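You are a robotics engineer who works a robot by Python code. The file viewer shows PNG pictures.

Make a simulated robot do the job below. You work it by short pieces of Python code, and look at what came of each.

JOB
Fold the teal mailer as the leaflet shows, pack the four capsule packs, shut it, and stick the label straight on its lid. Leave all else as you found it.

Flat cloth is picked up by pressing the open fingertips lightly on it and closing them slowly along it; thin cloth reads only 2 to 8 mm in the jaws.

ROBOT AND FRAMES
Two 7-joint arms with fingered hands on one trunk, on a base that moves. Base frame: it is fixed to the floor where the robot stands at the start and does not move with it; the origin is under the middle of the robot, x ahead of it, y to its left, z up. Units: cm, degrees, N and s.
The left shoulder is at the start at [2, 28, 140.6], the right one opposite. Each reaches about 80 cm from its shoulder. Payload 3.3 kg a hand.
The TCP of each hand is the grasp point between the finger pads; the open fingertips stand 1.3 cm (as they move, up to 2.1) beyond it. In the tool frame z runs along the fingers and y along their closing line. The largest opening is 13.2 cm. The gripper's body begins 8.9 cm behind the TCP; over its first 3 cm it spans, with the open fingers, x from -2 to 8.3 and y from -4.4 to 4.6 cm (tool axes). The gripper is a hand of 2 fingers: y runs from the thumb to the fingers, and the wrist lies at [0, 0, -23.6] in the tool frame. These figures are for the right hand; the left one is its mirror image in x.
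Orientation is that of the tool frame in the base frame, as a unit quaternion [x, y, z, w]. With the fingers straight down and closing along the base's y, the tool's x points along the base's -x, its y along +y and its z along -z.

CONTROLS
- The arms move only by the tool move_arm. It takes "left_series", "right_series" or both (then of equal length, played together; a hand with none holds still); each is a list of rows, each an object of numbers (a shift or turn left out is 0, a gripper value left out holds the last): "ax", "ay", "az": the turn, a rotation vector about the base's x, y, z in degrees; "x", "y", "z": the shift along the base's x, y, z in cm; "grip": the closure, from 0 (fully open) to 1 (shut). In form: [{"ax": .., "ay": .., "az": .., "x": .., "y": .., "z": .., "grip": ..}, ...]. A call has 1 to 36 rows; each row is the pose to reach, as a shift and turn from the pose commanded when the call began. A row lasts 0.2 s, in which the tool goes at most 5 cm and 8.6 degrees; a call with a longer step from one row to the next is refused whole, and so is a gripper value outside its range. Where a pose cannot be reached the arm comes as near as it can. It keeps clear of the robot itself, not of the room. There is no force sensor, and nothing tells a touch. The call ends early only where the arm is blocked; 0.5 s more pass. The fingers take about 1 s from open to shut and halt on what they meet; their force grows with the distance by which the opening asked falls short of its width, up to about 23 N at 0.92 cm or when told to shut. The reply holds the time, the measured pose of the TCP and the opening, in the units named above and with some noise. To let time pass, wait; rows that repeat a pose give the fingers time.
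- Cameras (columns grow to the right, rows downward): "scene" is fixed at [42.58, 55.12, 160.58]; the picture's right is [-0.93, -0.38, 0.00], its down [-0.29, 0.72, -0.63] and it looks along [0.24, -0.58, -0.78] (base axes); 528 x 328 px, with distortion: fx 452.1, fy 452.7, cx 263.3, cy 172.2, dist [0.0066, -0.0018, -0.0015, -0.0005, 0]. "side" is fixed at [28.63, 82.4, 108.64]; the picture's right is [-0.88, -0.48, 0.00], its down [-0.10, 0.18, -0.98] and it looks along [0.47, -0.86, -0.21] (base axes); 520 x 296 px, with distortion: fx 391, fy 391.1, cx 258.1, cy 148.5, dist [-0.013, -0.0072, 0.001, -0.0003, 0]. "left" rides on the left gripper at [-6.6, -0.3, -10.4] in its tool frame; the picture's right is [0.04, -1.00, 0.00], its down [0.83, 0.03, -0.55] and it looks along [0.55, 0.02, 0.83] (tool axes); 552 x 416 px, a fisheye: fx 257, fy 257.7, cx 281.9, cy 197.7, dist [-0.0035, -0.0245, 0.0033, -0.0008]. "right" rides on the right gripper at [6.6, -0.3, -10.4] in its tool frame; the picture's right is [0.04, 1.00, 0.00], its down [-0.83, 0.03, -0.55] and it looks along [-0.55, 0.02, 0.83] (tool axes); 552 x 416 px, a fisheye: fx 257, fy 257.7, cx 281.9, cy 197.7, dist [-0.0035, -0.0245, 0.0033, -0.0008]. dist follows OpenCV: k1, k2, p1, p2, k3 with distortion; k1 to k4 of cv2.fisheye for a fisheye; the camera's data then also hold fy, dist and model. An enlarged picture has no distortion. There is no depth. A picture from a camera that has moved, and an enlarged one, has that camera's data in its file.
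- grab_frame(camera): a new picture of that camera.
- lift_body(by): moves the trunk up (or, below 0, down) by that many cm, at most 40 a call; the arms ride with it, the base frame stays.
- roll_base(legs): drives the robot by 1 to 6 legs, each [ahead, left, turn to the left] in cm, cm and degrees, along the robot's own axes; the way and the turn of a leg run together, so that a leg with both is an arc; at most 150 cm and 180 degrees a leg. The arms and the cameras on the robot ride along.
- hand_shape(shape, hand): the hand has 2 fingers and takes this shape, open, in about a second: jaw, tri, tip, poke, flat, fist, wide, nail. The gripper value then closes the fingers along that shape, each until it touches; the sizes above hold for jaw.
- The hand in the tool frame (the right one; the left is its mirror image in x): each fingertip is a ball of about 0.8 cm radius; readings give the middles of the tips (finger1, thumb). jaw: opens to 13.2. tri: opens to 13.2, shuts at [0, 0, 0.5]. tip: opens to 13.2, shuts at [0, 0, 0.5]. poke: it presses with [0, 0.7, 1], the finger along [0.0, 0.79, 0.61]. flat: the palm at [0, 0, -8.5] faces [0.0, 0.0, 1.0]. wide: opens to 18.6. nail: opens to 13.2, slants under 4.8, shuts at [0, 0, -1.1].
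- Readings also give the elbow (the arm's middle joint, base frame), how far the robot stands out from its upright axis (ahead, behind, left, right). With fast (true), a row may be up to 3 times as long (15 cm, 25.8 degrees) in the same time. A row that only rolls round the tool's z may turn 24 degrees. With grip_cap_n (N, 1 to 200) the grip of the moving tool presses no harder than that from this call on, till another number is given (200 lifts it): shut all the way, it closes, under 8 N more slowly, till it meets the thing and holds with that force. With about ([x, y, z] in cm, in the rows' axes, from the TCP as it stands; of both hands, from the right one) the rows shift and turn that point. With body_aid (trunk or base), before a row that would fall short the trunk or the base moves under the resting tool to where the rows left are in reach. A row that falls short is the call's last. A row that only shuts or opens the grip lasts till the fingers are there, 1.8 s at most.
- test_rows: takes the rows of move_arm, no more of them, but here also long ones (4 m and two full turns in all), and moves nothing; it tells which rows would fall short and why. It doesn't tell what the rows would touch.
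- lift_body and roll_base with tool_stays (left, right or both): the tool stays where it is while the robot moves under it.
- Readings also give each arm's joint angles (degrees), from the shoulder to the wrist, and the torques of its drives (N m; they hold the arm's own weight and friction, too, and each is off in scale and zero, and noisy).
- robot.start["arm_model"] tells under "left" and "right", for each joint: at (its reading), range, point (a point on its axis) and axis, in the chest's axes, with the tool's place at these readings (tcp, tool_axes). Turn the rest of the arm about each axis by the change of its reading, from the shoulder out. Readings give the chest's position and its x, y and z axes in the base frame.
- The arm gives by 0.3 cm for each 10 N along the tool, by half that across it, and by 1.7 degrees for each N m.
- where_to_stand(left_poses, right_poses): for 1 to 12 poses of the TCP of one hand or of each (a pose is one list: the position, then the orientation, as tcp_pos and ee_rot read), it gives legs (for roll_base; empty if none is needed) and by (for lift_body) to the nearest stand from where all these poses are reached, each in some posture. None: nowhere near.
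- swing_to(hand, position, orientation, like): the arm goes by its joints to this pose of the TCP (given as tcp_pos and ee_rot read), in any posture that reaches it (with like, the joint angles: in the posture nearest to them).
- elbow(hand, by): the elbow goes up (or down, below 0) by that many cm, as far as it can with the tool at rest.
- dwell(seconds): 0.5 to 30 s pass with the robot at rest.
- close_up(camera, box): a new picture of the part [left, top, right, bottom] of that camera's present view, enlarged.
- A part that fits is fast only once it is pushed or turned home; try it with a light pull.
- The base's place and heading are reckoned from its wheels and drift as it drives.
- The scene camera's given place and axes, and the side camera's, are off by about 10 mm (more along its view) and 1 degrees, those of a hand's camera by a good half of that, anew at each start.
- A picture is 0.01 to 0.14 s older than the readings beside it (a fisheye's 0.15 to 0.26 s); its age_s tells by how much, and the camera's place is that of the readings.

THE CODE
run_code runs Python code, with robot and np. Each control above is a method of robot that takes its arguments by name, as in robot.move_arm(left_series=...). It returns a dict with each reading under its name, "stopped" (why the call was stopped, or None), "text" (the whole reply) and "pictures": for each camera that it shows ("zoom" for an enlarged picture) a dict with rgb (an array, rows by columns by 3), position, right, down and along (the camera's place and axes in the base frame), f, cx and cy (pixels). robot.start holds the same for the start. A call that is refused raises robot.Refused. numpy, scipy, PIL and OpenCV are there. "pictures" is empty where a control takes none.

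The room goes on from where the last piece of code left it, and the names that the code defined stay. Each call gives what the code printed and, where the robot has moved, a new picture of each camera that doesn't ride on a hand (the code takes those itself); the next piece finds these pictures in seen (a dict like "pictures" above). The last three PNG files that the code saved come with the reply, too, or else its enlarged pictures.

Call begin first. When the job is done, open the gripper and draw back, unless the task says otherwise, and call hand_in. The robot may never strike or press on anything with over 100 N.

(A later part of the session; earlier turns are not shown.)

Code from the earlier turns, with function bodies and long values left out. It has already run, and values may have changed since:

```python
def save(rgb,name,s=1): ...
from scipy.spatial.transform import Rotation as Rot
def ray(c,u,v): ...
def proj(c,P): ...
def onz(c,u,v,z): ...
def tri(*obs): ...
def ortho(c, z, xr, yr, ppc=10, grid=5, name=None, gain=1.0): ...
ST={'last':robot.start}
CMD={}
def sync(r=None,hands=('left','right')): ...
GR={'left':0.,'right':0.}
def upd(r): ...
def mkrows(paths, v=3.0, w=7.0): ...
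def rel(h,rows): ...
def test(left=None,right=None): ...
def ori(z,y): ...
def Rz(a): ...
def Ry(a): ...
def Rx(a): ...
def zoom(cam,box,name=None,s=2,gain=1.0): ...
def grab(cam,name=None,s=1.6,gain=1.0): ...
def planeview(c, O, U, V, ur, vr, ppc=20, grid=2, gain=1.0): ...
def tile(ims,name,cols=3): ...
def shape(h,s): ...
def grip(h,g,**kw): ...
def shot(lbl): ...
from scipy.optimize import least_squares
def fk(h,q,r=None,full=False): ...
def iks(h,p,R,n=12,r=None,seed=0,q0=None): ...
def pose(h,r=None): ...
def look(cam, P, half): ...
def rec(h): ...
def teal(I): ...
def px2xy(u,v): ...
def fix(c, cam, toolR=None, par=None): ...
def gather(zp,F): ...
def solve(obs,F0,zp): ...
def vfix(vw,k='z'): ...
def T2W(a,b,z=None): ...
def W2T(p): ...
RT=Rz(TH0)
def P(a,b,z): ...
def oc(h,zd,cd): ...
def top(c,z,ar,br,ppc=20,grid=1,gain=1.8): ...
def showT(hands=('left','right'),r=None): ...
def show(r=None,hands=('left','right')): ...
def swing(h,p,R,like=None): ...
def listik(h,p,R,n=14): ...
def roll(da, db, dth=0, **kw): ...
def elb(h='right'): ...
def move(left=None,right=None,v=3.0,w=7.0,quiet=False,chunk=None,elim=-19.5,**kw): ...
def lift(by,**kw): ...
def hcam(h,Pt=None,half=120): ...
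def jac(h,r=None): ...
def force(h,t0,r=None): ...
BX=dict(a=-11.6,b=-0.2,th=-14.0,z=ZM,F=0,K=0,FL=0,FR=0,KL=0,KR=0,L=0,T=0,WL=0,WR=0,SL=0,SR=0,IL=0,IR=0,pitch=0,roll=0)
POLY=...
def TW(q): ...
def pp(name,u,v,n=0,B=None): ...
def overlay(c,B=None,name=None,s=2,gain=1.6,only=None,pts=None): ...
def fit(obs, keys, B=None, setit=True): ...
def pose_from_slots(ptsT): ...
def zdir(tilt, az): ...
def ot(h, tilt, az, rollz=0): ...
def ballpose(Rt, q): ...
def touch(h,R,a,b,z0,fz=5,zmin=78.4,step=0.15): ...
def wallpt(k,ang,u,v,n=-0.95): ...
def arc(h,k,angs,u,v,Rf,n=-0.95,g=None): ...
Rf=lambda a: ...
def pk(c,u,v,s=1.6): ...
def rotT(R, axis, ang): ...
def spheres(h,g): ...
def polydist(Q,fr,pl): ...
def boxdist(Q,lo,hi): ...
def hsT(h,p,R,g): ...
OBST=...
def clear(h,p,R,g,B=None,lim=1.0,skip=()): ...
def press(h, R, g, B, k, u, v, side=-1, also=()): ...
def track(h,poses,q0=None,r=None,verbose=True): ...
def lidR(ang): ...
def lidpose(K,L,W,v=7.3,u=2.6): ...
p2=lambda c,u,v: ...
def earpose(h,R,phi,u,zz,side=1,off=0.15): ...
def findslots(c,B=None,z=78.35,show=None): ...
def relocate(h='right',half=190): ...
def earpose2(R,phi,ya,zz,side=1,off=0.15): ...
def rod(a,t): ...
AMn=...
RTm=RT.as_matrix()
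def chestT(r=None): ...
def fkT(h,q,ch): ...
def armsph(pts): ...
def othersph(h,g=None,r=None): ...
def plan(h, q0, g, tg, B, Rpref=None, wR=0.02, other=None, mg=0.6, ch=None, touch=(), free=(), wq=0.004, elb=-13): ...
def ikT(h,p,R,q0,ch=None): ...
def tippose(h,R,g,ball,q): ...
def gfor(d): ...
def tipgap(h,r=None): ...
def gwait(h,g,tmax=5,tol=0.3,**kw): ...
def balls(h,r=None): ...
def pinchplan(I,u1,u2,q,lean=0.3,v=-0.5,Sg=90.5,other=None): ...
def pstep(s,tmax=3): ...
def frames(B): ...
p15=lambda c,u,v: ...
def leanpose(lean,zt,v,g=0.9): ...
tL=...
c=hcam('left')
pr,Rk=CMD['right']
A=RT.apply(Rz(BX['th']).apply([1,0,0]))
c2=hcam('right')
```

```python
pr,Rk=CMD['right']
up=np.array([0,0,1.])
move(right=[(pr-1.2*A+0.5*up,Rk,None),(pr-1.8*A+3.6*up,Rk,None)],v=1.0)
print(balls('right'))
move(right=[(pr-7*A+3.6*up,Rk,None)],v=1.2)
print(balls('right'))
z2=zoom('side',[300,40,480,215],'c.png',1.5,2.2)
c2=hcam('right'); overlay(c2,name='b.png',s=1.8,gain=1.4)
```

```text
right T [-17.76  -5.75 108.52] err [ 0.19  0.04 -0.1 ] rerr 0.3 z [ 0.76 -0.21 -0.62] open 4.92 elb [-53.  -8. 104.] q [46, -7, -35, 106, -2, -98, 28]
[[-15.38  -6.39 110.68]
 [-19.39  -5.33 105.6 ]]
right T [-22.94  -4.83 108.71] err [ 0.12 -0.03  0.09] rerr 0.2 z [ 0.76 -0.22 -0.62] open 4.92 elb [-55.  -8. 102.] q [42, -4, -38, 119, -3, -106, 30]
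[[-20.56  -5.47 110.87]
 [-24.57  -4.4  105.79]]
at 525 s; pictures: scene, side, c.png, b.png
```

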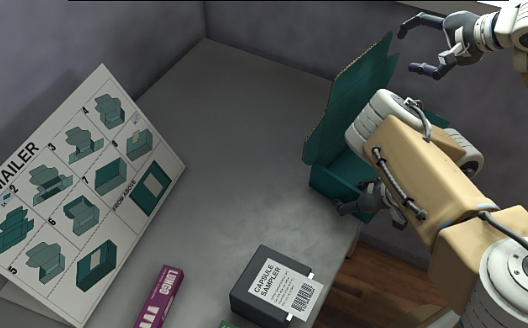

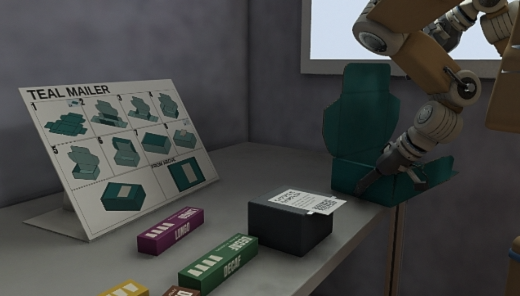

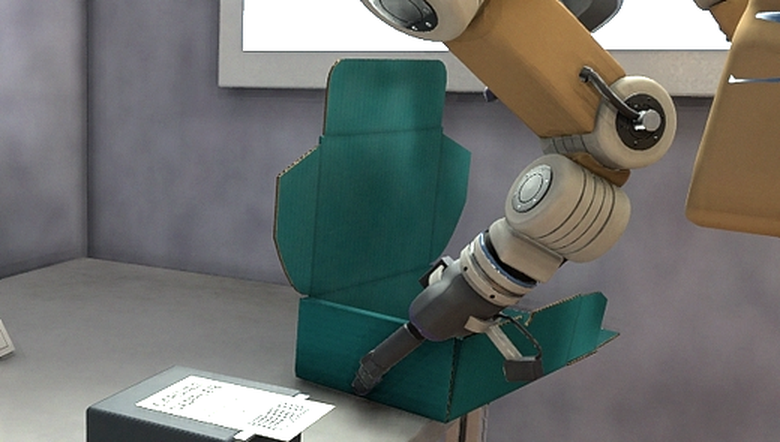

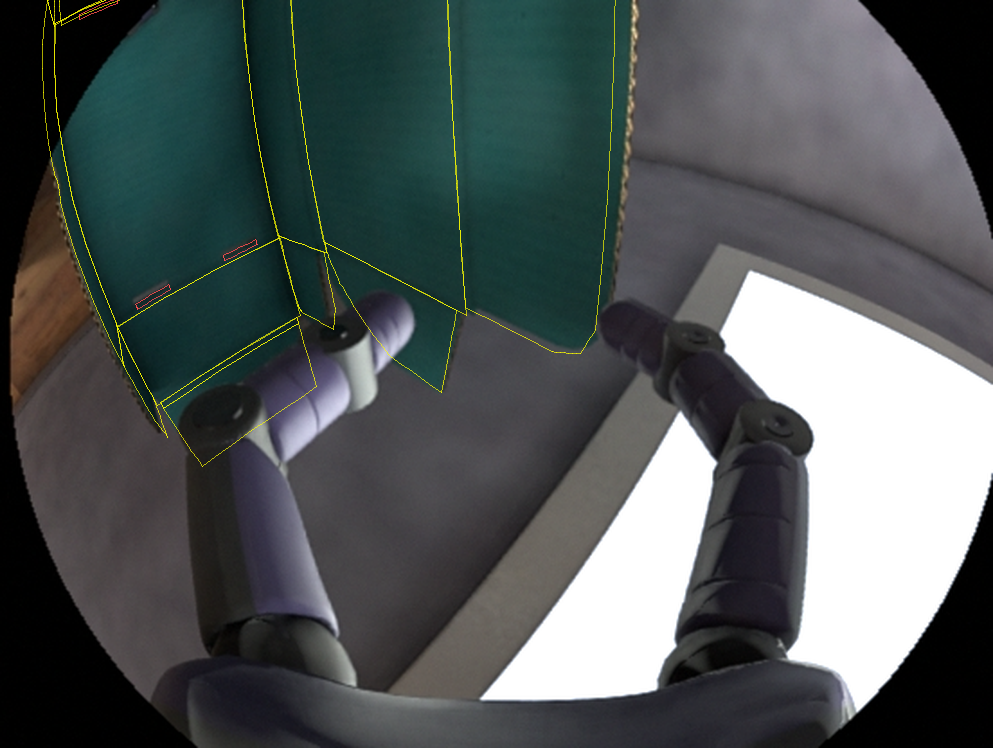

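```python
BX['L']=5
pr,Rk=CMD['right']; wr=pr-Rk.apply([0,0,23.6])
R2=ot('right',85,-16,-90)
move(right=[(wr+R2.apply([0,0,23.6]),R2,None)],v=2.5,w=6)
pl,Rl=CMD['left']
def boxpath(h,a,b,th,n=6,B=None):
    B=B or BX; p,R=CMD[h]; rel_=Rz(-B['th']).apply(W2T(p)-[B['a'],B['b'],0]); out=[]
    for t in np.linspace(0,1,n+1)[1:]:
        aa=B['a']+(a-B['a'])*t; bb=B['b']+(b-B['b'])*t; tt=B['th']+(th-B['th'])*t
        out.append((P(*(np.array([aa,bb,0])+Rz(tt).apply(rel_))),Rz(tt-B['th'])*R,None))
    return out
pth=boxpath('left',-14,6,-90)
track('left',[(p,R) for p,R,g in pth]); test(left=pth);
```

```text
['stopped in row 1 (right hand): the arm was blocked; the commanded pose is now the measured one']
right T [-18.44  -5.97 119.98] err [-0.11  0.18 -1.11] rerr 2.9 z [ 0.95 -0.28 -0.14] open 4.94 elb [-54. -21. 113.] q [70, 18, -65, 119, -5, -86, 70]
STOPPED stopped in row 1 (right hand): the arm was blocked; the commanded pose is now the measured one
Traceback (most recent call last):
  File "code104", line 4, in <module>
    move(right=[(wr+R2.apply([0,0,23.6]),R2,None)],v=2.5,w=6)
    ~~~~^^^^^^^^^^^^^^^^^^^^^^^^^^^^^^^^^^^^^^^^^^^^^^^^^^^^^
  File "code24", line 27, in move
    print([l for l in r['text'].split('\n') if 'short' in l or 'stopped' in l]); show(r,hs); sync(r,hs); raise RuntimeError('stopped or short')
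                                                                                                         ^^^^^^^^^^^^^^^^^^^^^^^^^^^^^^^^^^^^^^
RuntimeError: stopped or short
at 528 s; pictures: scene, side
```

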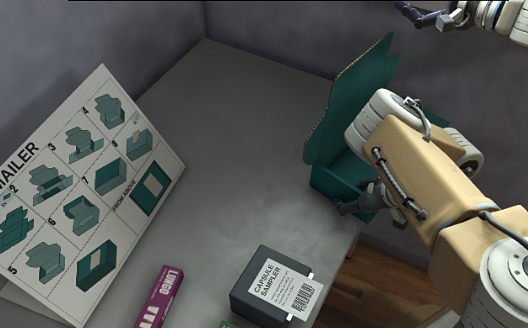

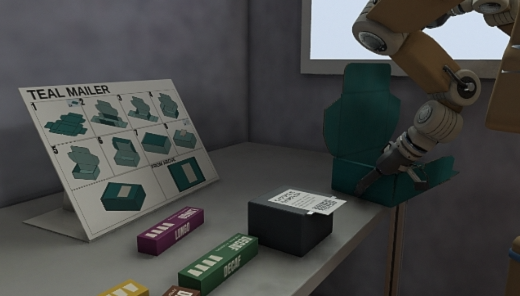

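```python
print(ST['last']['right_joint torques'],ST['last']['right_joint angles'])
r=upd(robot.elbow(hand='right',by=-8)); sync(r,['right']); show(r,['right']); print(r['right_joint torques'])
```

```text
[11.85, -1.18, 5.7, 1.41, 0.76, 0.25, 0.01] [69.7, 17.8, -65.3, 119.3, -5.3, -85.6, 69.8]
right T [-18.46  -5.93 119.95] err [0. 0. 0.] rerr 0.0 z [ 0.95 -0.27 -0.13] open 4.94 elb [-54. -20. 112.] q [68, 17, -60, 119, -20, -86, 80]
[11.91, -1.32, 5.3, 0.88, 0.8, 0.1, 0.03]
at 528 s; pictures: scene, side
```

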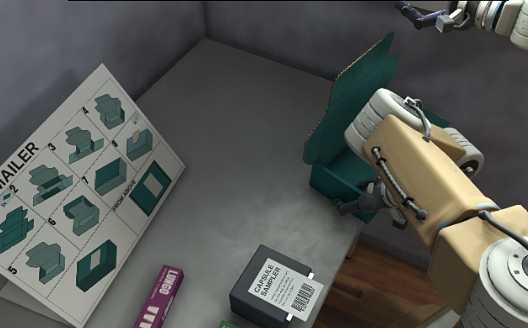

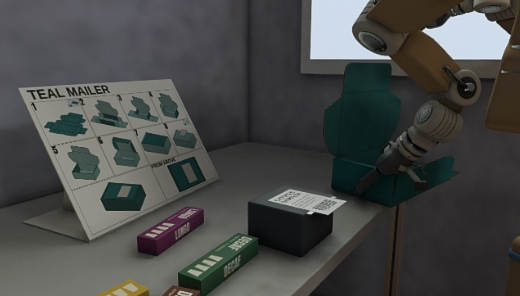

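```python
print(r['text'][:600])
pl,Rl=CMD['left']
def boxpath(h,a,b,th,n=6,B=None):
    B=B or BX; p,R=CMD[h]; rel_=Rz(-B['th']).apply(W2T(p)-[B['a'],B['b'],0]); out=[]
    for t in np.linspace(0,1,n+1)[1:]:
        aa=B['a']+(a-B['a'])*t; bb=B['b']+(b-B['b'])*t; tt=B['th']+(th-B['th'])*t
        out.append((P(*(np.array([aa,bb,0])+Rz(tt).apply(rel_))),Rz(tt-B['th'])*R,None))
    return out
pth=boxpath('left',-14,13,-90)
track('left',[(p,R) for p,R,g in pth]); test(left=pth);
```

```text
clock: 528.4
left_tcp_pos: [49.52, -4.65, 80.12]
left_ee_rot: [0.925, -0.136, 0.351, 0.052]
left_opening: 0.49
left_shape: jaw
left_fingertips: [[-0.05, 1.11, 0.56], [-0.03, -0.98, 0.42]]
left_joint angles: [81.7, -13.8, -128.5, 89.0, -81.7, -42.3, 134.6]
left_joint torques: [10.64, -1.16, 4.25, 0.16, -0.8, -0.21, 0.0]
left_elbow: [43.79, 8.46, 116.01]
right_tcp_pos: [49.76, -23.93, 119.95]
right_ee_rot: [0.626, 0.419, 0.371, 0.543]
right_opening: 4.94
right_shape: jaw
right_fingertips: [[0.04, 3.22, 0.6], [-0.04, -3.34, 0.48]]
right_joint angles: [68.3, 16.6, -60.1, 119.2, -20.0, -85.7, 79.6]
   [-16.5  14.4  80. ] q [  84    3 -128   98  -62  -54  104] e 0.00 elb [-22.  32. 117.]
   [-12.7  15.   80. ] q [  84   22 -129  101  -26  -51   55] e 0.00 elb [-19.  41. 117.]
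   [-9.2 15.  80. ] q [  82   32 -128   95  -10  -35   25] e 0.00 elb [-18.  46. 117.]
   [-6.2 14.7 80. ] q [  82   34 -127   84   -6  -14   10] e 0.00 elb [-18.  47. 117.]
   [-3.8 14.1 80. ] q [  81   31 -127   67   -5    9    0] e 0.00 elb [-18.  46. 116.]
   [-2.  13.3 80. ] q [  76   23 -127   42   -4   34   -8] e 0.00 elb [-19.  42. 114.]
every row is in reach
left fingertips at the last pose, as now bent (base frame): [[67.2, -6.7, 79.7], [69.2, -6.8, 79.8]]
at 528 s; pictures: scene, side
```

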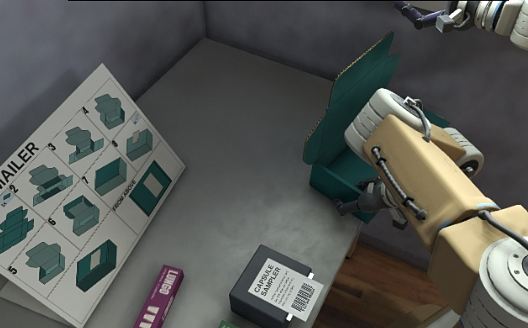

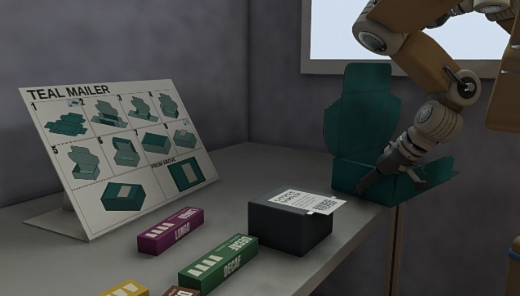

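```python
for p,R,g in pth: print(clear('left',p,R,1.0,lim=4,skip=tuple(POLY)+('table',)),end=' ')
move(left=pth[:3],v=1.0,w=3)
print(balls('left'))
B2=dict(BX,a=(-22.6-14)/2,b=(1.3+13)/2,th=-50.5)
c=fix(robot.grab_frame(camera='scene')['pictures']['scene'],'scene'); overlay(c,B2,'a.png',2,1.6)
```

```text
{} {} {} {} {} {} left T [-8.99 15.14 79.99] err [ 0.21  0.1  -0.05] rerr 0.6 z [ 0.42 -0.51 -0.75] open 0.49 elb [-18.  43. 120.] q [91, 24, -144, 96, -4, -34, 37]
[[-9.63 14.17 79.54]
 [-8.08 15.57 79.65]]
at 532 s; pictures: scene, side, a.png
```

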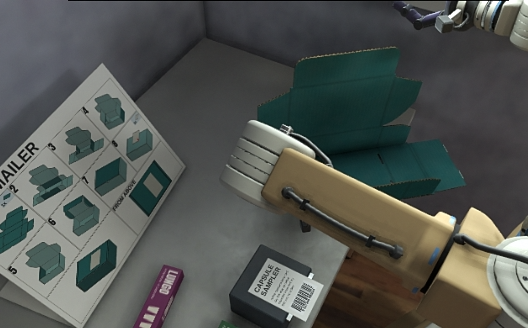

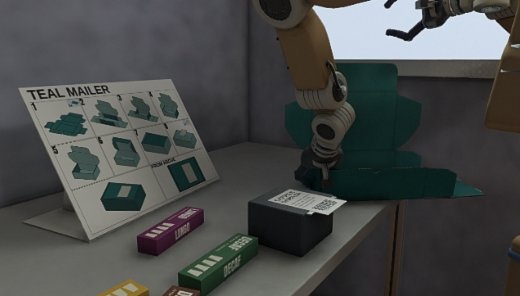

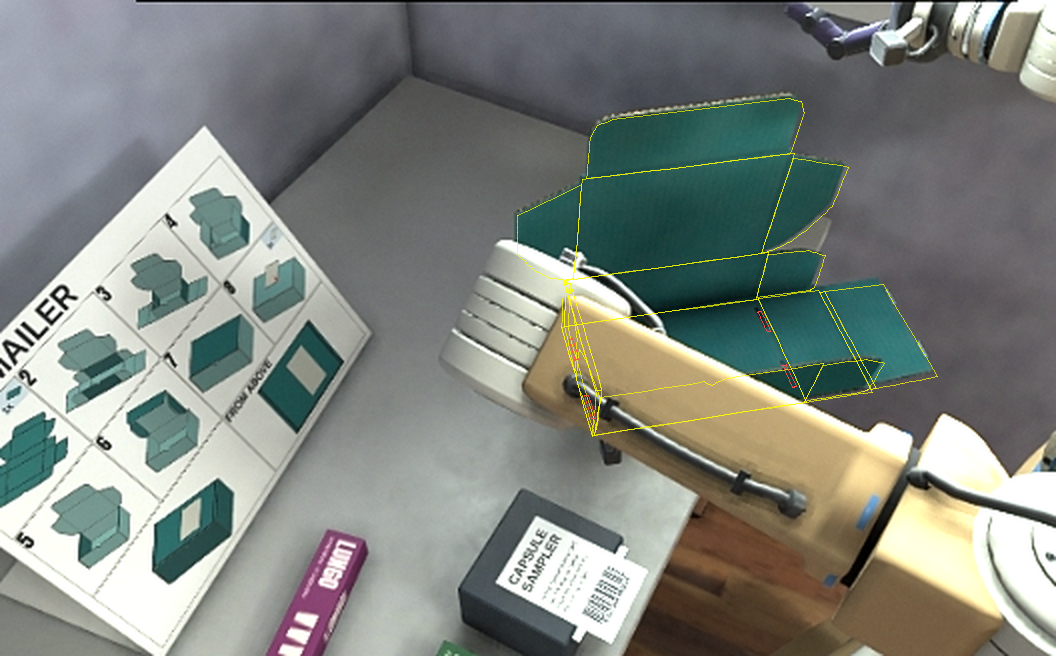

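```python
move(left=pth[3:],v=1.0,w=3)
print(balls('left'))
BX.update(a=-14,b=13,th=-90)
c=fix(robot.grab_frame(camera='scene')['pictures']['scene'],'scene'); overlay(c,BX,'a.png',2,1.6)
```

```text
left T [-2.03 13.33 80.08] err [-0.07  0.03  0.04] rerr 0.6 z [-0.   -0.66 -0.75] open 0.49 elb [-19.  43. 114.] q [79, 24, -130, 46, -3, 32, -6]
[[-3.15 13.   79.63]
 [-1.06 13.08 79.74]]
at 537 s; pictures: scene, side, a.png
```

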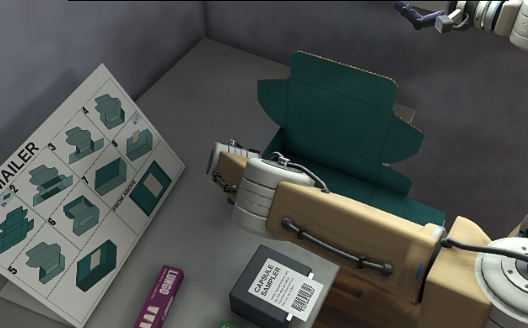

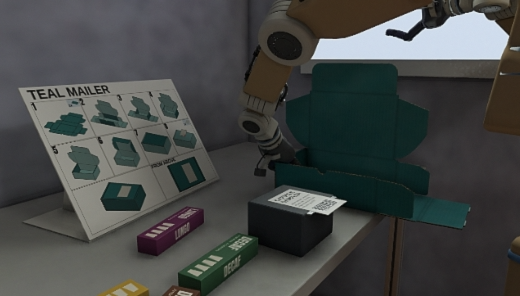

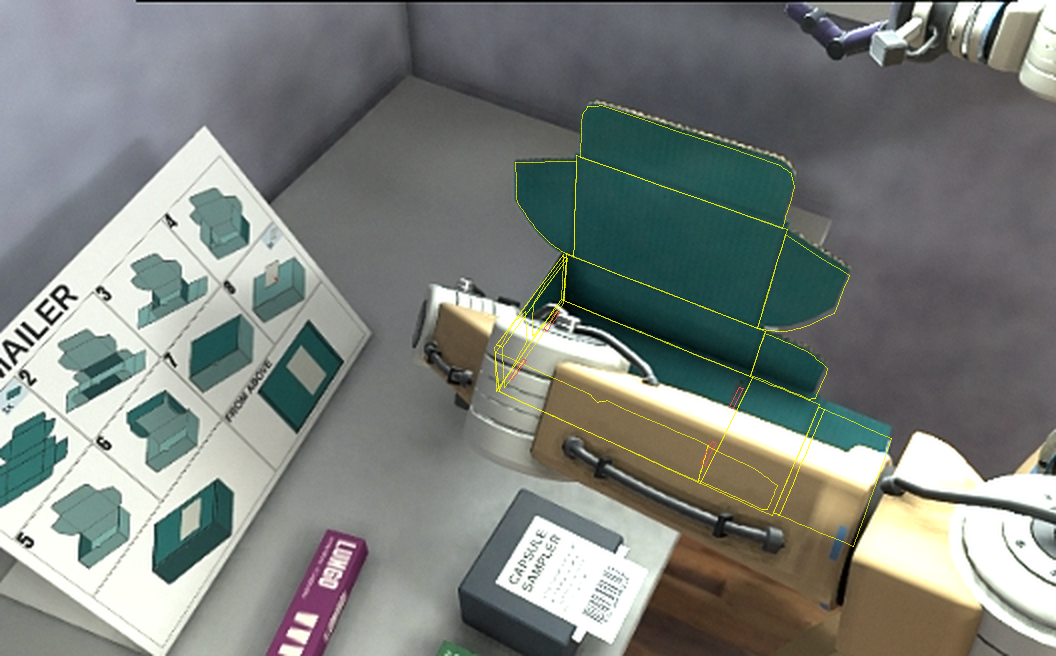

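```python
def chfor(a,b,hd,z): return np.array([a,b,z],float),Rz(hd).as_matrix()
def evalpose(h,p,R,ch,q0,g=1.0):
    q,e=ikT(h,p,R,q0,ch); pt,RR,pts=fkT(h,q,ch); A_,ra=armsph(pts); C,rr,L=spheres(h,g); Q=np.vstack([pt+C@RR.T,A_[:-1]]); r_=np.r_[rr,ra[:-1]]
    tr=(boxdist((Q-ch[0])@ch[1],(-14,-13,-150),(11.5,13,12))-r_).min(); rg=AMn[h]['rg']
    return q,'q %s e %.1f elb %s trunk %.1f'%(np.round(q).astype(int).tolist(),e,np.round(pts[3]).astype(int).tolist(),tr)
keys={'ear0':(P(-30.5,13,83),ot('right',60,0,0)),'ear1':(P(-20,13,83),ot('right',60,0,0)),'lift0':(P(-40,12,75.3),ot('right',65,0,0)),
 'S90':(P(-28,13,84),ot('right',75,0,-90)),'I90':(P(-25,13,85),ot('right',43,0,-90)),'pin':(P(-26,13,80.5),ot('right',5,0,-90))}
for cand in [(-66,31,-45,120),(-68,30,-50,118),(-66,33,-35,118),(-70,28,-55,118)]:
    ch=chfor(*cand); print(cand,'LEFT',evalpose('left',*CMD['left'],ch,ST['last']['left_joint angles'])[1])
    q=np.array([20,0,-30,80,0,-20,20.])
    for k,(p,R) in keys.items():
        q,t=evalpose('right',p,R,ch,q); print('    ',k,t)
```

```text
(-66, 31, -45, 120) LEFT q [79, 38, -127, 52, -4, 27, -4] e 0.0 elb [-17, 45, 114] trunk 26.2
     ear0 q [3, -8, -49, 94, 7, -42, 85] e 0.0 elb [-78, 12, 92] trunk -2.8
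     ear1 q [33, -14, -66, 62, 4, -34, 119] e 0.0 elb [-66, 6, 98] trunk 0.0
     lift0 q [8, 17, -76, 95, 23, -22, 107] e 0.0 elb [-85, 3, 92] trunk -3.2
     S90 q [37, 3, -100, 82, 35, -29, 41] e 0.0 elb [-72, -1, 97] trunk 2.9
     I90 q [42, -11, -62, 76, -30, -60, 58] e 0.0 elb [-65, 2, 100] trunk 3.9
     pin q [62, -23, -64, 40, -66, -42, 85] e 5.9 elb [-58, 3, 109] trunk 5.5
(-68, 30, -50, 118) LEFT q [83, 50, -127, 60, -6, 26, -6] e 0.0 elb [-17, 45, 114] trunk 29.4
     ear0 q [12, -11, -56, 88, 5, -45, 93] e 0.0 elb [-78, 10, 91] trunk -3.4
     ear1 q [43, -23, -75, 49, -1, -30, 132] e 0.0 elb [-66, 6, 100] trunk 0.2
     lift0 q [20, 13, -88, 93, 25, -28, 116] e 0.0 elb [-85, 1, 91] trunk -2.9
     S90 q [48, -5, -111, 76, 32, -33, 56] e 0.0 elb [-71, -2, 98] trunk 5.0
     I90 q [56, -20, -72, 62, -38, -49, 74] e 0.0 elb [-64, 2, 104] trunk 4.6
     pin q [68, -23, -78, 47, -62, -28, 94] e 8.6 elb [-62, 1, 109] trunk 6.1
(-66, 33, -35, 118) LEFT q [73, 9, -133, 12, -1, 47, 6] e 0.6 elb [-25, 42, 108] trunk 16.9
     ear0 q [-3, -6, -40, 107, 11, -47, 79] e 0.0 elb [-77, 13, 89] trunk -3.0
     ear1 q [23, -7, -51, 80, 8, -43, 104] e 0.0 elb [-67, 7, 93] trunk 1.5
     lift0 q [-7, 19, -56, 106, 21, -23, 96] e 0.0 elb [-87, 4, 90] trunk -0.6
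     S90 q [22, 12, -77, 96, 33, -29, 21] e 0.0 elb [-73, 0, 91] trunk 1.5
     I90 q [24, -9, -43, 93, -8, -74, 21] e 0.0 elb [-66, 7, 93] trunk 1.2
     pin q [62, -23, -34, 29, -68, -67, 71] e 2.2 elb [-54, 6, 108] trunk 6.5
(-70, 28, -55, 118) LEFT q [83, 61, -127, 64, -6, 28, -9] e 0.0 elb [-17, 44, 115] trunk 31.9
     ear0 q [18, -17, -63, 78, 4, -41, 99] e 0.0 elb [-78, 9, 93] trunk -3.8
     ear1 q [49, -23, -89, 51, -3, -25, 148] e 3.9 elb [-69, 3, 101] trunk 1.7
     lift0 q [33, 4, -106, 84, 28, -31, 131] e 0.0 elb [-83, -2, 93] trunk -1.4
     S90 q [49, -15, -112, 65, 27, -29, 62] e 0.0 elb [-72, 0, 99] trunk 3.0
     I90 q [55, -23, -79, 60, -30, -41, 71] e 2.6 elb [-68, 1, 104] trunk 3.6
     pin q [62, -23, -78, 53, -55, -31, 88] e 11.6 elb [-67, 0, 107] trunk 5.2
at 537 s; pictures: none, as the robot has not moved
```

```python
def keysfor(B):
    az=B['th']+90; bp=lambda v,bb,z: P(*(lambda q:(q[0],q[1],z))(pp('base',v,bb,0,B)))
    return {'ear0':(bp(0,-16.5,83),ot('right',60,az,0)),'ear1':(bp(0,-6,83),ot('right',60,az,0)),'lift0':(bp(0,-26,75.3),ot('right',65,az,0)),
 'S90':(bp(0,-14,84),ot('right',75,az,-90)),'I90':(bp(0,-11,85),ot('right',43,az,-90)),'pin':(bp(0,-12,80.5),ot('right',5,az,-90))}
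for bx,cand in [((-14,14,-70),(-64,30,-30,119)),((-14,15,-65),(-62,32,-25,119)),((-15,15,-70),(-62,33,-25,117)),((-15,15,-60),(-62,32,-20,119))]:
    B=dict(BX,a=bx[0],b=bx[1],th=bx[2]); ch=chfor(*cand); p,R,_=boxpath('left',*bx,n=1)[-1]
    print(bx,cand,'LEFT',evalpose('left',p,R,ch,ST['last']['left_joint angles'])[1])
    q=np.array([20,0,-30,80,0,-20,20.])
    for k,(p,R) in keysfor(B).items():
        q,t=evalpose('right',p,R,ch,q); print('    ',k,t)
```

```text
(-14, 14, -70) (-64, 30, -30, 119) LEFT q [83, 29, -125, 66, -10, 6, 8] e 0.0 elb [-20, 51, 114] trunk 23.7
     ear0 q [1, 0, -13, 107, -47, -43, 105] e 0.0 elb [-74, 4, 90] trunk 6.5
     ear1 q [18, -4, -28, 84, -28, -39, 102] e 0.0 elb [-65, 2, 92] trunk 3.5
     lift0 q [-13, 19, -16, 103, -33, -13, 99] e 0.0 elb [-84, -1, 91] trunk 10.1
     S90 q [8, 18, -39, 99, -16, -15, 20] e 0.0 elb [-75, -4, 91] trunk 9.6
     I90 q [32, 2, -33, 93, -63, -58, 56] e 0.0 elb [-61, -3, 96] trunk 8.5
     pin q [57, -22, -19, 32, -66, -83, 45] e 0.0 elb [-50, 3, 107] trunk 6.1
(-14, 15, -65) (-62, 32, -25, 119) LEFT q [83, 22, -124, 68, -13, -1, 12] e 0.0 elb [-20, 53, 114] trunk 21.8
     ear0 q [2, 18, -15, 112, -48, -32, 120] e 0.0 elb [-72, -3, 91] trunk 13.4
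     ear1 q [16, 6, -24, 92, -38, -36, 111] e 0.0 elb [-63, 0, 92] trunk 8.6
     lift0 q [-16, 25, -8, 103, -39, -6, 103] e 0.0 elb [-82, -3, 93] trunk 13.9
     S90 q [3, 24, -29, 104, -24, -10, 23] e 0.0 elb [-73, -5, 92] trunk 13.4
     I90 q [38, 19, -42, 102, -65, -45, 72] e 0.0 elb [-58, -9, 98] trunk 16.3
     pin q [84, -6, -103, 58, -72, 1, 104] e 0.0 elb [-44, -1, 116] trunk 12.8
(-15, 15, -70) (-62, 33, -25, 117) LEFT q [85, 20, -124, 66, -14, 4, 10] e 0.0 elb [-20, 53, 113] trunk 21.2
     ear0 q [-2, 20, -18, 121, -41, -39, 124] e 0.0 elb [-74, -2, 89] trunk 10.6
     ear1 q [13, 7, -27, 101, -33, -43, 115] e 0.0 elb [-65, 1, 89] trunk 9.4
     lift0 q [-24, 27, -11, 113, -29, -10, 105] e 0.0 elb [-85, -1, 92] trunk 11.0
     S90 q [-3, 24, -29, 113, -18, -18, 22] e 0.0 elb [-76, -3, 90] trunk 10.6
     I90 q [45, 23, -52, 110, -67, -47, 91] e 0.0 elb [-58, -10, 99] trunk 14.5
     pin q [89, -3, -107, 69, -70, 3, 118] e 0.0 elb [-44, -2, 116] trunk 13.9
(-15, 15, -60) (-62, 32, -20, 119) LEFT q [82, 17, -122, 68, -15, -6, 15] e 0.0 elb [-22, 54, 114] trunk 20.0
     ear0 q [0, 29, -14, 114, -47, -24, 126] e 0.0 elb [-72, -8, 93] trunk 16.0
     ear1 q [15, 15, -24, 97, -42, -31, 119] e 0.0 elb [-63, -4, 92] trunk 13.3
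     lift0 q [-18, 33, -6, 102, -39, 2, 106] e 0.0 elb [-80, -8, 95] trunk 16.4
     S90 q [-1, 31, -24, 106, -26, -5, 26] e 0.0 elb [-73, -9, 94] trunk 15.0
     I90 q [37, 28, -42, 108, -65, -39, 74] e 0.0 elb [-58, -12, 99] trunk 17.2
     pin q [85, 5, -104, 72, -70, -1, 107] e 0.0 elb [-43, -5, 116] trunk 16.2
at 537 s; pictures: none, as the robot has not moved
```

```python
pth=boxpath('left',-14,15,-66,n=3); move(left=pth,v=1.0,w=3); BX.update(a=-14,b=15,th=-66)
ch=chestT(); print(ch[0])
roll(-62-ch[0][0],32.5-ch[0][1],0,tool_stays='left'); show(ST['last'])
roll(0,0,3,tool_stays='left'); show(ST['last'])
c=fix(robot.grab_frame(camera='scene')['pictures']['scene'],'scene'); overlay(c,BX,'a.png',2,1.6)
```

```text
left T [-2.96 20.3  80.04] err [ 0.16  0.13 -0.  ] rerr 0.3 z [ 0.27 -0.61 -0.75] open 0.49 elb [-19.  52. 117.] q [80, 44, -123, 82, -7, -4, 0]
[-61.93  23.54 122.25]
chest [-62.11  32.45 122.36] head -29.8 None
left T [-3.14 20.16 80.08] err [0. 0. 0.] rerr 0.0 z [ 0.27 -0.61 -0.75] open 0.49 elb [-19.  54. 115.] q [78, 29, -118, 69, -12, -4, 6]
right T [-18.64   3.11 119.93] err [0. 0. 0.] rerr 0.0 z [ 0.95 -0.28 -0.14] open 4.94 elb [-54. -11. 112.] q [68, 16, -58, 119, -25, -86, 82]
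chest [-62.07  32.44 122.36] head -26.7 None
left T [-3.28 20.25 80.06] err [0. 0. 0.] rerr 0.0 z [ 0.27 -0.61 -0.75] open 0.49 elb [-20.  53. 114.] q [77, 23, -117, 63, -14, -1, 5]
right T [-17.21   5.41 119.91] err [0. 0. 0.] rerr 0.0 z [ 0.96 -0.23 -0.14] open 4.94 elb [-52. -10. 112.] q [68, 16, -58, 119, -25, -86, 82]
at 543 s; pictures: scene, side, a.png
```

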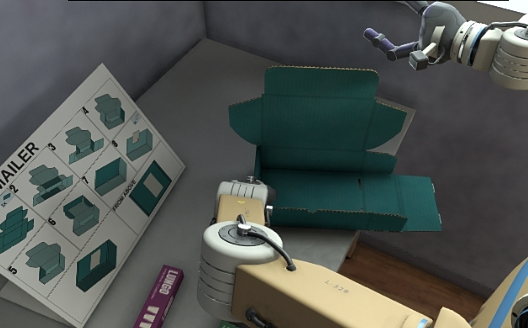

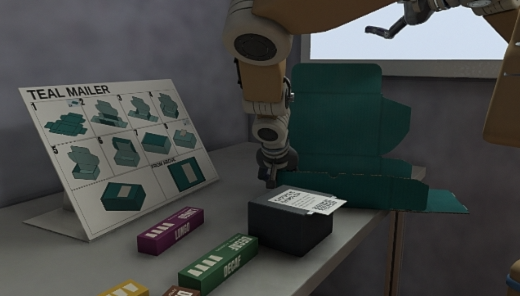

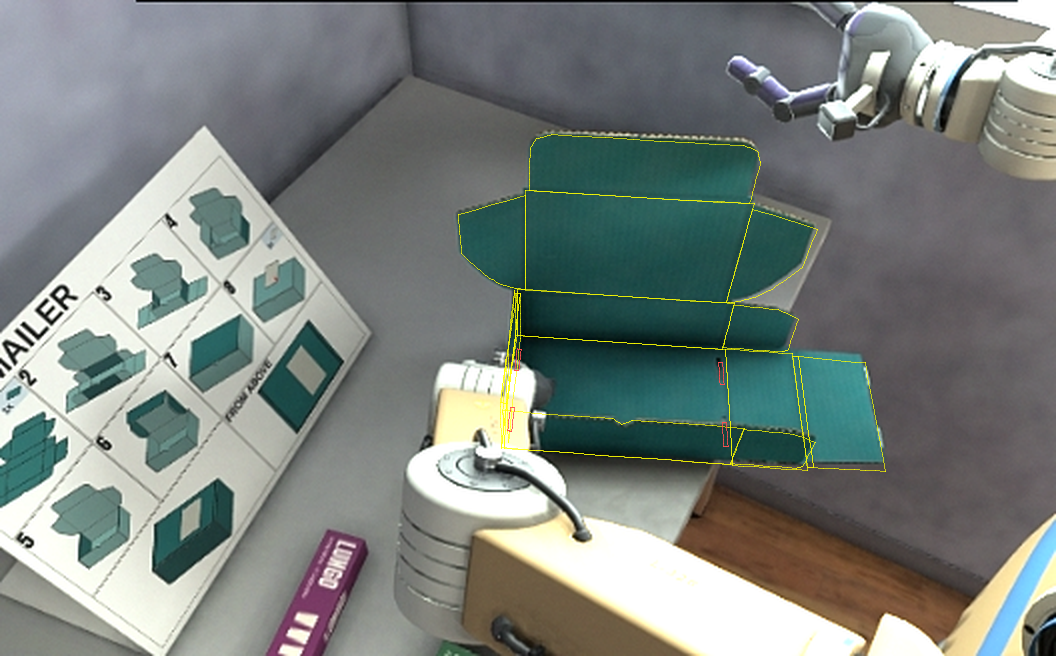

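```python
OBST['window']=((-120,-60,99),(20,-27.5,250))
def jclear(h,q,g,B=None,ch=None,other=None):
    ch=ch or chestT(); pt,RR,pts=fkT(h,q,ch); A_,ra=armsph(pts); C,rr,L=spheres(h,g); Q=np.vstack([pt+C@RR.T,A_]); r_=np.r_[rr,ra]; LL=list(L)+['elbow','fore','fore','j5','upper']; out={}
    for k,fr in frames(B or BX).items():
        d=polydist(Q,fr,POLY[k])[0]-r_-0.15; out[k]=(d.min(),LL[d.argmin()])
    for k,(lo,hi) in OBST.items():
        d=boxdist(Q,lo,hi)-r_; out[k]=(d.min(),LL[d.argmin()])
    d=boxdist((Q[:-1]-ch[0])@ch[1],(-14,-13,-150),(11.5,13,12))-r_[:-1]; out['trunk']=(d.min(),LL[d.argmin()])
    if other is not None:
        d=(np.linalg.norm(Q[:,None]-other[0][None],axis=2)-other[1][None]).min(1)-r_; out['other']=(d.min(),LL[d.argmin()])
    return out,pt,pts
def jpath(h,qs,g,n=10,lim=5,B=None,ch=None,verbose=True):
    oth=othersph('left' if h=='right' else 'right'); worst={}
    for q0,q1 in zip(qs[:-1],qs[1:]):
        for t in np.linspace(0,1,n+1):
            o,pt,pts=jclear(h,np.array(q0)*(1-t)+np.array(q1)*t,g,B,ch,oth)
            for k,(d,l) in o.items():
                if d<worst.get(k,(99,))[0]: worst[k]=(round(float(d),1),l,np.round(pt).astype(int).tolist())
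    w={k:v for k,v in worst.items() if v[0]<lim}
    if verbose: print(w)
    return w
def bp(v,bb,z,B=None):
    q=pp('base',v,bb,0,B); return P(q[0],q[1],z)
q0=np.array(ST['last']['right_joint angles']); AZ=BX['th']+90
Re=ot('right',60,AZ,0); pe=bp(0,-23,90)
qe,t=evalpose('right',pe,Re,chestT(),[2,18,-15,112,-48,-32,120]); print(t)
jpath('right',[q0,qe],0.62)
Rm=ot('right',65,10,-60); pm=P(-33,9,105)
qm,t=evalpose('right',pm,Rm,chestT(),(q0+qe)/2); print(t)
jpath('right',[q0,qm,qe],0.62)
```

```text
q [-1, 27, -8, 126, -56, -30, 135] e 0.0 elb [-78, -6, 96] trunk 13.8
{'L': (0.7, 'finT', [-23, 5, 101]), 'T': (0.4, 'finT', [-21, 5, 104]), 'WR': (-0.9, 'fin2', [-26, 5, 98])}
q [100, 42, -122, 144, -2, -59, 132] e 2.2 elb [-60, -19, 125] trunk 7.7
{'WR': (3.9, 'fin1', [-32, 9, 94]), 'wall': (2.6, 'elbow', [-31, 9, 104]), 'window': (0.1, 'elbow', [-31, 9, 104])}
at 543 s; pictures: none, as the robot has not moved
```

```python
def pathmin(h,qs,g,oth,n=6,B=None,ch=None):
    m=99
    for q0,q1 in zip(qs[:-1],qs[1:]):
        for t in np.linspace(0,1,n+1)[1:]:
            o,pt,pts=jclear(h,np.array(q0)*(1-t)+np.array(q1)*t,g,B,ch,oth)
            m=min(m,min(d-(3 if k in('wall','window') else 0) for k,(d,l) in o.items()))
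    return m
def findvia(h,q0,q1,g,N=60,sd=14,seed=0,want=5):
    oth=othersph('left' if h=='right' else 'right'); rs=np.random.RandomState(seed); rg=AMn[h]['rg']; best=(q0+q1)/2; 
    sc=lambda q: min(want,pathmin(h,[q0,q,q1],g,oth))-0.01*np.linalg.norm(q-(q0+q1)/2)
    bs=sc(best)
    for i in range(N):
        q=np.clip(best+rs.randn(7)*sd*(1-0.7*i/N),rg[:,0]+6,rg[:,1]-6); s=sc(q)
        if s>bs: best,bs=q,s
    return best,bs
import time; t0=time.time()
qv,s=findvia('right',q0,qe,0.62,N=70); print(np.round(qv),s,time.time()-t0)
jpath('right',[q0,qv,qe],0.62,lim=9); pt,RR,pts=fkT('right',qv,chestT()); print(pt,RR[:,2],pts[3])
```

```text
[ 75.   6. -13. 138.  18. -29.  88.] 4.1479608553107905 3.308189868927002
{'FR': (7.1, 'thuT', [-35, 6, 90]), 'KR': (7.0, 'finT', [-35, 6, 90]), 'L': (6.2, 'finT', [-29, 4, 99]), 'T': (4.6, 'thuT', [-26, 2, 108]), 'WR': (-0.3, 'finT', [-29, 4, 99]), 'trunk': (8.1, 'wrist', [-32, 10, 154])}
[-57.11   0.31 164.46] [-0.02 -0.01  1.  ] [-48.76  -8.37 116.87]
at 543 s; pictures: none, as the robot has not moved
```

```python
ch=chestT(); qs=[q0]; vias=[]
for p,R in [(P(-27,19,113),ot('right',70,45,-70)),(P(-31,16,100),ot('right',62,42,-30)),(pe,Re)]:
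    q,t=evalpose('right',p,R,ch,qs[-1]); print(t); qs.append(q); vias.append((p,R,q))
jpath('right',qs,0.62,n=14,lim=9)
```

```text
q [70, 32, -56, 125, -48, -16, 113] e 0.0 elb [-57, -16, 114] trunk 14.2
q [50, 40, -59, 128, -43, -23, 137] e 0.0 elb [-64, -17, 108] trunk 12.6
q [23, 56, -57, 127, -15, -26, 143] e 0.0 elb [-76, -17, 106] trunk 13.8
{'FR': (7.0, 'thuT', [-34, 7, 92]), 'KR': (7.0, 'finT', [-35, 6, 90]), 'L': (8.7, 'fin2', [-32, 11, 95]), 'T': (6.7, 'thu1', [-17, 6, 120]), 'WR': (4.7, 'fin2', [-33, 8, 92]), 'wall': (4.8, 'elbow', [-33, 10, 94]), 'window': (2.3, 'elbow', [-33, 10, 94])}
at 543 s; pictures: none, as the robot has not moved
```

```python
def ikE(h,p,R,q0,ch=None,elb=-9,wq=0.002,zmax=None):
    ch=ch or chestT(); rg=AMn[h]['rg']; pt=W2T(p); Rp=RTm.T@R.as_matrix(); q0=np.array(q0,float)
    def f(q):
        pp_,RR,pts=fkT(h,q,ch); m=np.minimum(q-rg[:,0],rg[:,1]-q)
        return np.r_[pp_-pt,20*Rot.from_matrix(RR@Rp.T).as_rotvec(),wq*(q-q0),0.01*np.maximum(0,18-m),0.05*max(0,elb-pts[3][1]) if h=='right' else 0]
    o=least_squares(f,np.clip(q0,rg[:,0]+1,rg[:,1]-1),bounds=(rg[:,0],rg[:,1]),max_nfev=80,x_scale=10)
    return o.x,'q %s e %.2f elb %s'%(np.round(o.x).astype(int).tolist(),np.linalg.norm(o.fun[:6]),np.round(fkT(h,o.x,ch)[2][3]))
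qs=[q0]; vias=[]
for p,R in [(P(-25,18,113),ot('right',72,35,-70)),(P(-30,16,100),ot('right',64,34,-30)),(pe,Re)]:
    q,t=ikE('right',p,R,qs[-1],elb=-7); print(t); qs.append(q); vias.append((p,R,q))
w=jpath('right',qs,0.62,n=14,lim=9)
if min(v[0] for v in w.values())>3.5:
    for p,R,q in vias: swing('right',p,R,like=q)
```

```text
q [51, 13, -29, 125, -75, -34, 110] e 0.01 elb [-55.  -9. 106.]
q [27, 20, -27, 130, -69, -38, 132] e 0.00 elb [-64.  -7.  98.]
q [-2, 27, -8, 126, -57, -30, 135] e 0.00 elb [-77.  -5.  96.]
{'FR': (7.0, 'thuT', [-34, 7, 92]), 'KR': (7.0, 'finT', [-35, 6, 90]), 'L': (8.4, 'fin2', [-31, 13, 97]), 'T': (6.7, 'thu1', [-17, 6, 120]), 'WR': (4.6, 'fin2', [-33, 9, 93])}
right T [-25.07  18.09 112.98] err [-0.07  0.09 -0.02] rerr 0.4 z [ 0.78  0.54 -0.31] open 4.94 elb [-57. -17. 116.] q [74, 32, -66, 128, -40, -31, 118]
right T [-30.06  16.04  99.94] err [-0.06  0.04 -0.06] rerr 0.2 z [ 0.74  0.5  -0.44] open 4.94 elb [-64. -12. 102.] q [35, 30, -42, 131, -54, -37, 135]
right T [-34.99   5.56  90.09] err [ 0.02 -0.08  0.09] rerr 0.4 z [ 0.79  0.36 -0.5 ] open 4.94 elb [-78.  -6.  96.] q [-1, 27, -8, 127, -57, -30, 136]
at 548 s; pictures: scene, side
```

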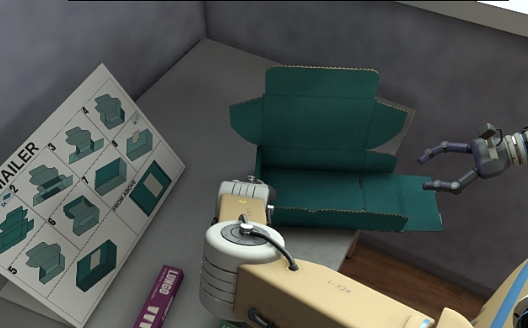

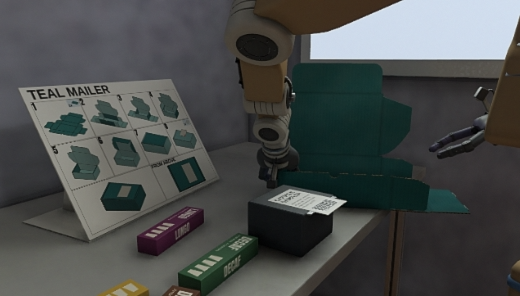

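```python
c=hcam('right'); overlay(c,name='a.png',s=1.8,gain=1.6)
cz=hcam('right',TW(pp('base',0,11.8,0))[0],50); save(np.clip(cz['rgb']*3.0,0,255),'b.png',1.6)
c3=relocate('right',150); overlay(c3,name='c.png',s=1.6,gain=1.8)
```

```text
1 1 0.56 [-1.72 16.99]
-1 1 0.64 [-5.12 23.63]
1 -1 0.89 [-22.43   5.85]
-1 -1 0.89 [-26.24  13.41]
box [-13.78  14.77] -63.95127743895619 res [0.13 0.11 0.05]
at 549 s; pictures: scene, side, a.png, b.png, c.png
```

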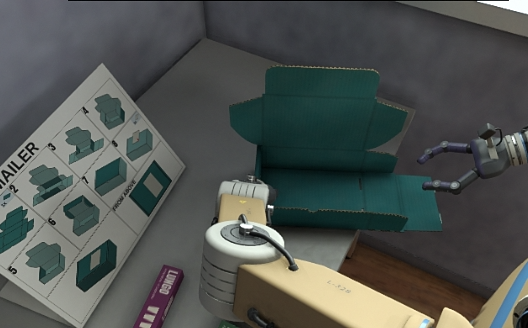

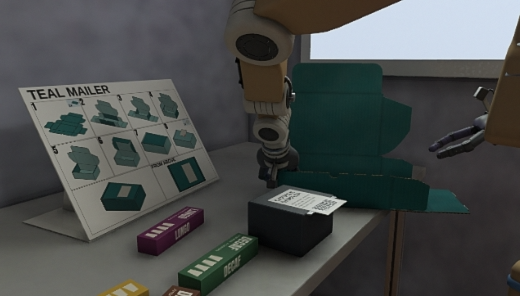

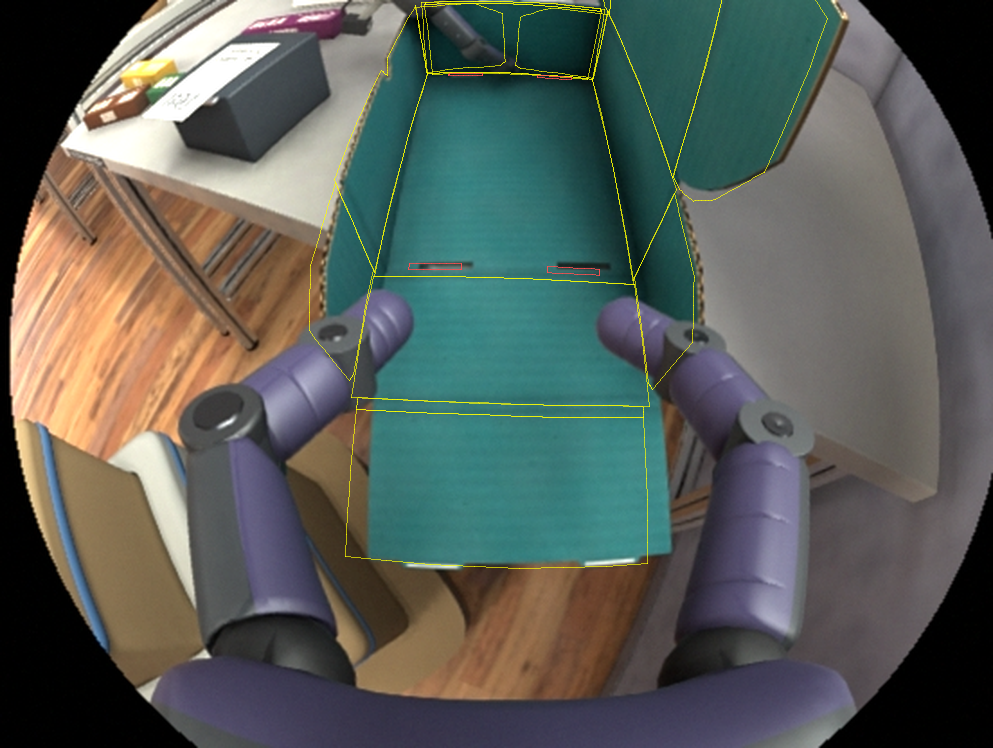

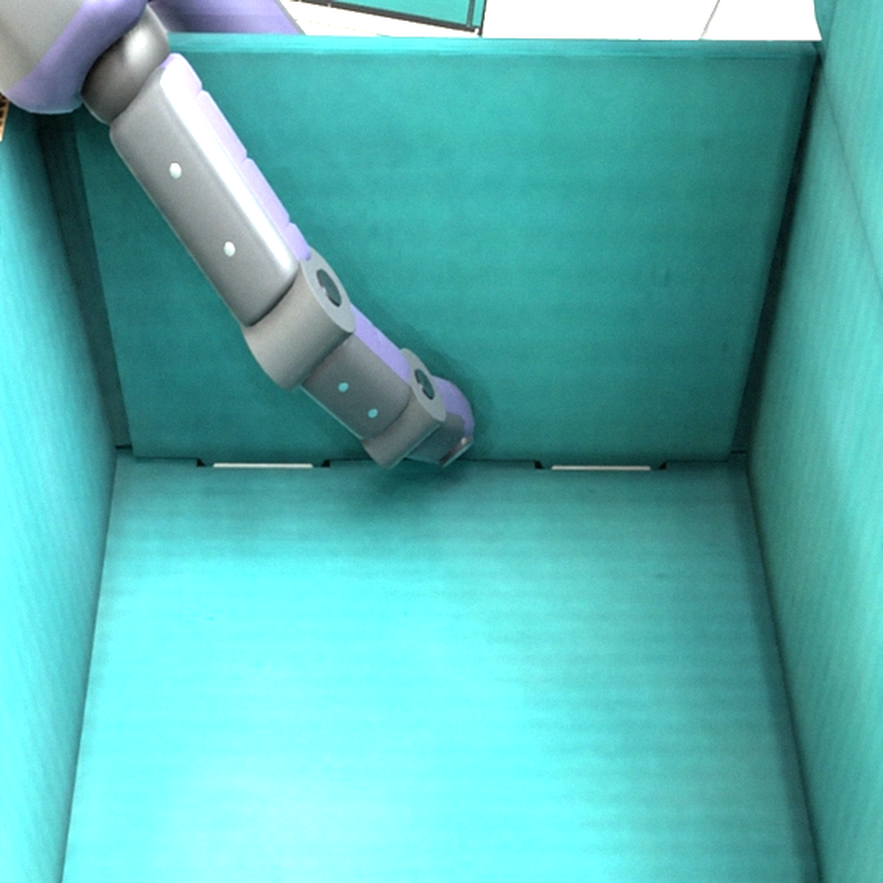

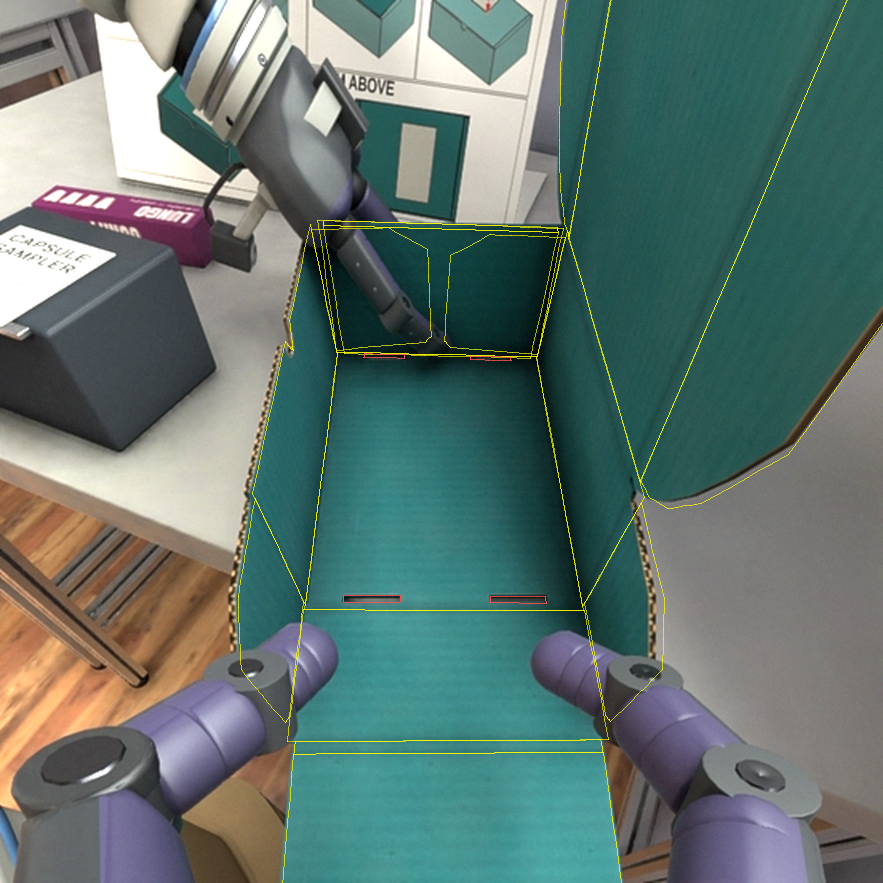

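```python
BX['K']=89.5; BX['L']=3
tL=np.array(ST['last']['left_joint torques']); pL0=CMD['left'][0].copy()
dvec=0.55*Rz(BX['th']).apply([1,0,0])-[0,0,1]; dv=RT.apply(dvec)
for k in (0.3,0.6):
    move(left=[(pL0+k*dv,None,None)],v=0.3,quiet=True); print(k,force('left',tL),balls('left').ravel())
AZ=BX['th']+90; Re=ot('right',58,AZ,0)
q=np.array(ST['last']['right_joint angles'])
for phi,u in [(-1,10.5),(-1,5.5),(0,5.5),(20,5.5),(40,5.5),(60,5.5),(75,5.5)]:
    p,R,g=earpose('right',Re,phi,u,4.2,side=-1); q,t=ikE('right',p,R,q,elb=-9); print(phi,np.round(W2T(p),1),round(g,2),t)
for phi in (90,105,120,130):
    p,R=earpose2(Re,phi,3.3,4.2,side=-1); q,t=ikE('right',p,R,q,elb=-9); print(phi,np.round(W2T(p),1),t,clear('right',p,R,0.62,dict(BX,FR=phi,KR=phi)))
```

```text
0.3 [-0.84  0.53 -2.48] [-4.08 19.22 79.47 -2.2  20.15 79.58]
0.6 [ 1.86 -3.43 -8.86] [-4.06 19.14 79.43 -2.19 20.07 79.54]
-1 [-33.    5.2  81.7] 0.0 q [0, 23, -14, 106, -48, -23, 115] e 0.00 elb [-76.  -4.  95.]
-1 [-28.5   7.4  81.7] 0.0 q [7, 17, -18, 99, -45, -27, 112] e 0.00 elb [-72.  -2.  95.]
0 [-29.1   7.1  82. ] 0.11 q [6, 18, -17, 100, -46, -27, 114] e 0.00 elb [-72.  -3.  95.]
20 [-29.9   6.7  82.7] 0.31 q [5, 19, -16, 103, -48, -28, 116] e 0.00 elb [-73.  -3.  95.]
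40 [-29.3   7.   82.7] 0.51 q [6, 18, -17, 102, -47, -28, 115] e 0.00 elb [-73.  -3.  95.]
60 [-28.2   7.5  82.7] 0.67 q [8, 17, -18, 100, -46, -29, 114] e 0.00 elb [-72.  -3.  95.]
75 [-27.1   8.1  82.7] 0.75 q [9, 15, -19, 98, -46, -30, 114] e 0.00 elb [-71.  -2.  95.]
90 [-25.9   8.7  82.7] q [11, 13, -20, 96, -45, -30, 112] e 0.00 elb [-69.  -2.  95.] {'FR': 'thuT 0.0', 'KR': 'finT 0.0'}
105 [-24.7   9.3  82.7] q [13, 12, -21, 94, -43, -31, 111] e 0.00 elb [-68.  -1.  95.] {'FR': 'thuT 0.0', 'KR': 'finT -0.1'}
120 [-23.4   9.9  82.7] q [15, 10, -22, 91, -42, -31, 110] e 0.00 elb [-67.  -1.  95.] {'FR': 'thuT 0.1', 'KR': 'finT -0.2'}
130 [-22.4  10.4  82.7] q [16, 9, -23, 89, -41, -31, 109] e 0.00 elb [-66.  -1.  95.] {'FR': 'thuT 0.1', 'KR': 'finT -0.2'}
at 551 s; pictures: scene, side
```

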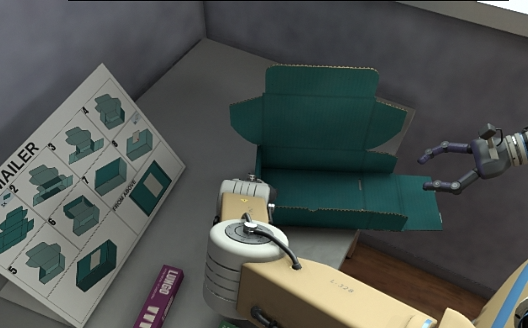

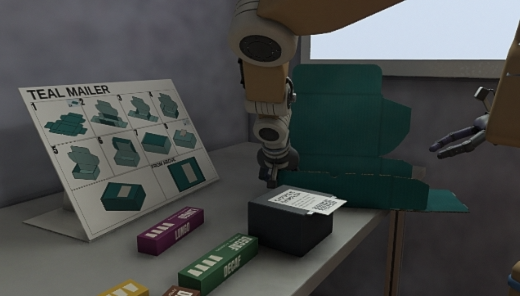

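```python
off=-0.1
p,R,g=earpose('right',Re,-1,11.5,4.2,side=-1,off=off)
move(right=[(p+[0,0,4],R,0.3)],v=2)
shape('right','wide'); upd(robot.dwell(seconds=1.0)); GR['right']=0; print(ST['last']['right_fingertips'])
move(right=[(p,R,0.0)],v=1.5)
c=hcam('right'); overlay(c,name='a.png',s=1.8,gain=1.6)
print(balls('right'),[Rz(-BX['th']).apply(b-[BX['a'],BX['b'],0]) for b in balls('right')])
```

```text
right T [-34.15   5.06  85.68] err [-0.15  0.07  0.02] rerr 0.3 z [ 0.76  0.37 -0.53] open 8.83 elb [-77.  -5.  96.] q [0, 25, -10, 116, -54, -27, 126]
[[-0.02, 10.2, -1.28], [-0.01, -10.16, -1.5]]
right T [-34.2    4.95  81.72] err [-0.2  -0.05  0.06] rerr 0.4 z [ 0.76  0.37 -0.53] open 18.63 elb [-77.  -4.  95.] q [-3, 23, -11, 108, -48, -23, 115]
[[-30.78  -4.74  82.37]
 [-39.76  13.53  82.55]] [array([ 10.06, -23.84,  82.37]), array([-10.3 , -23.88,  82.55])]
at 555 s; pictures: scene, side, a.png
```

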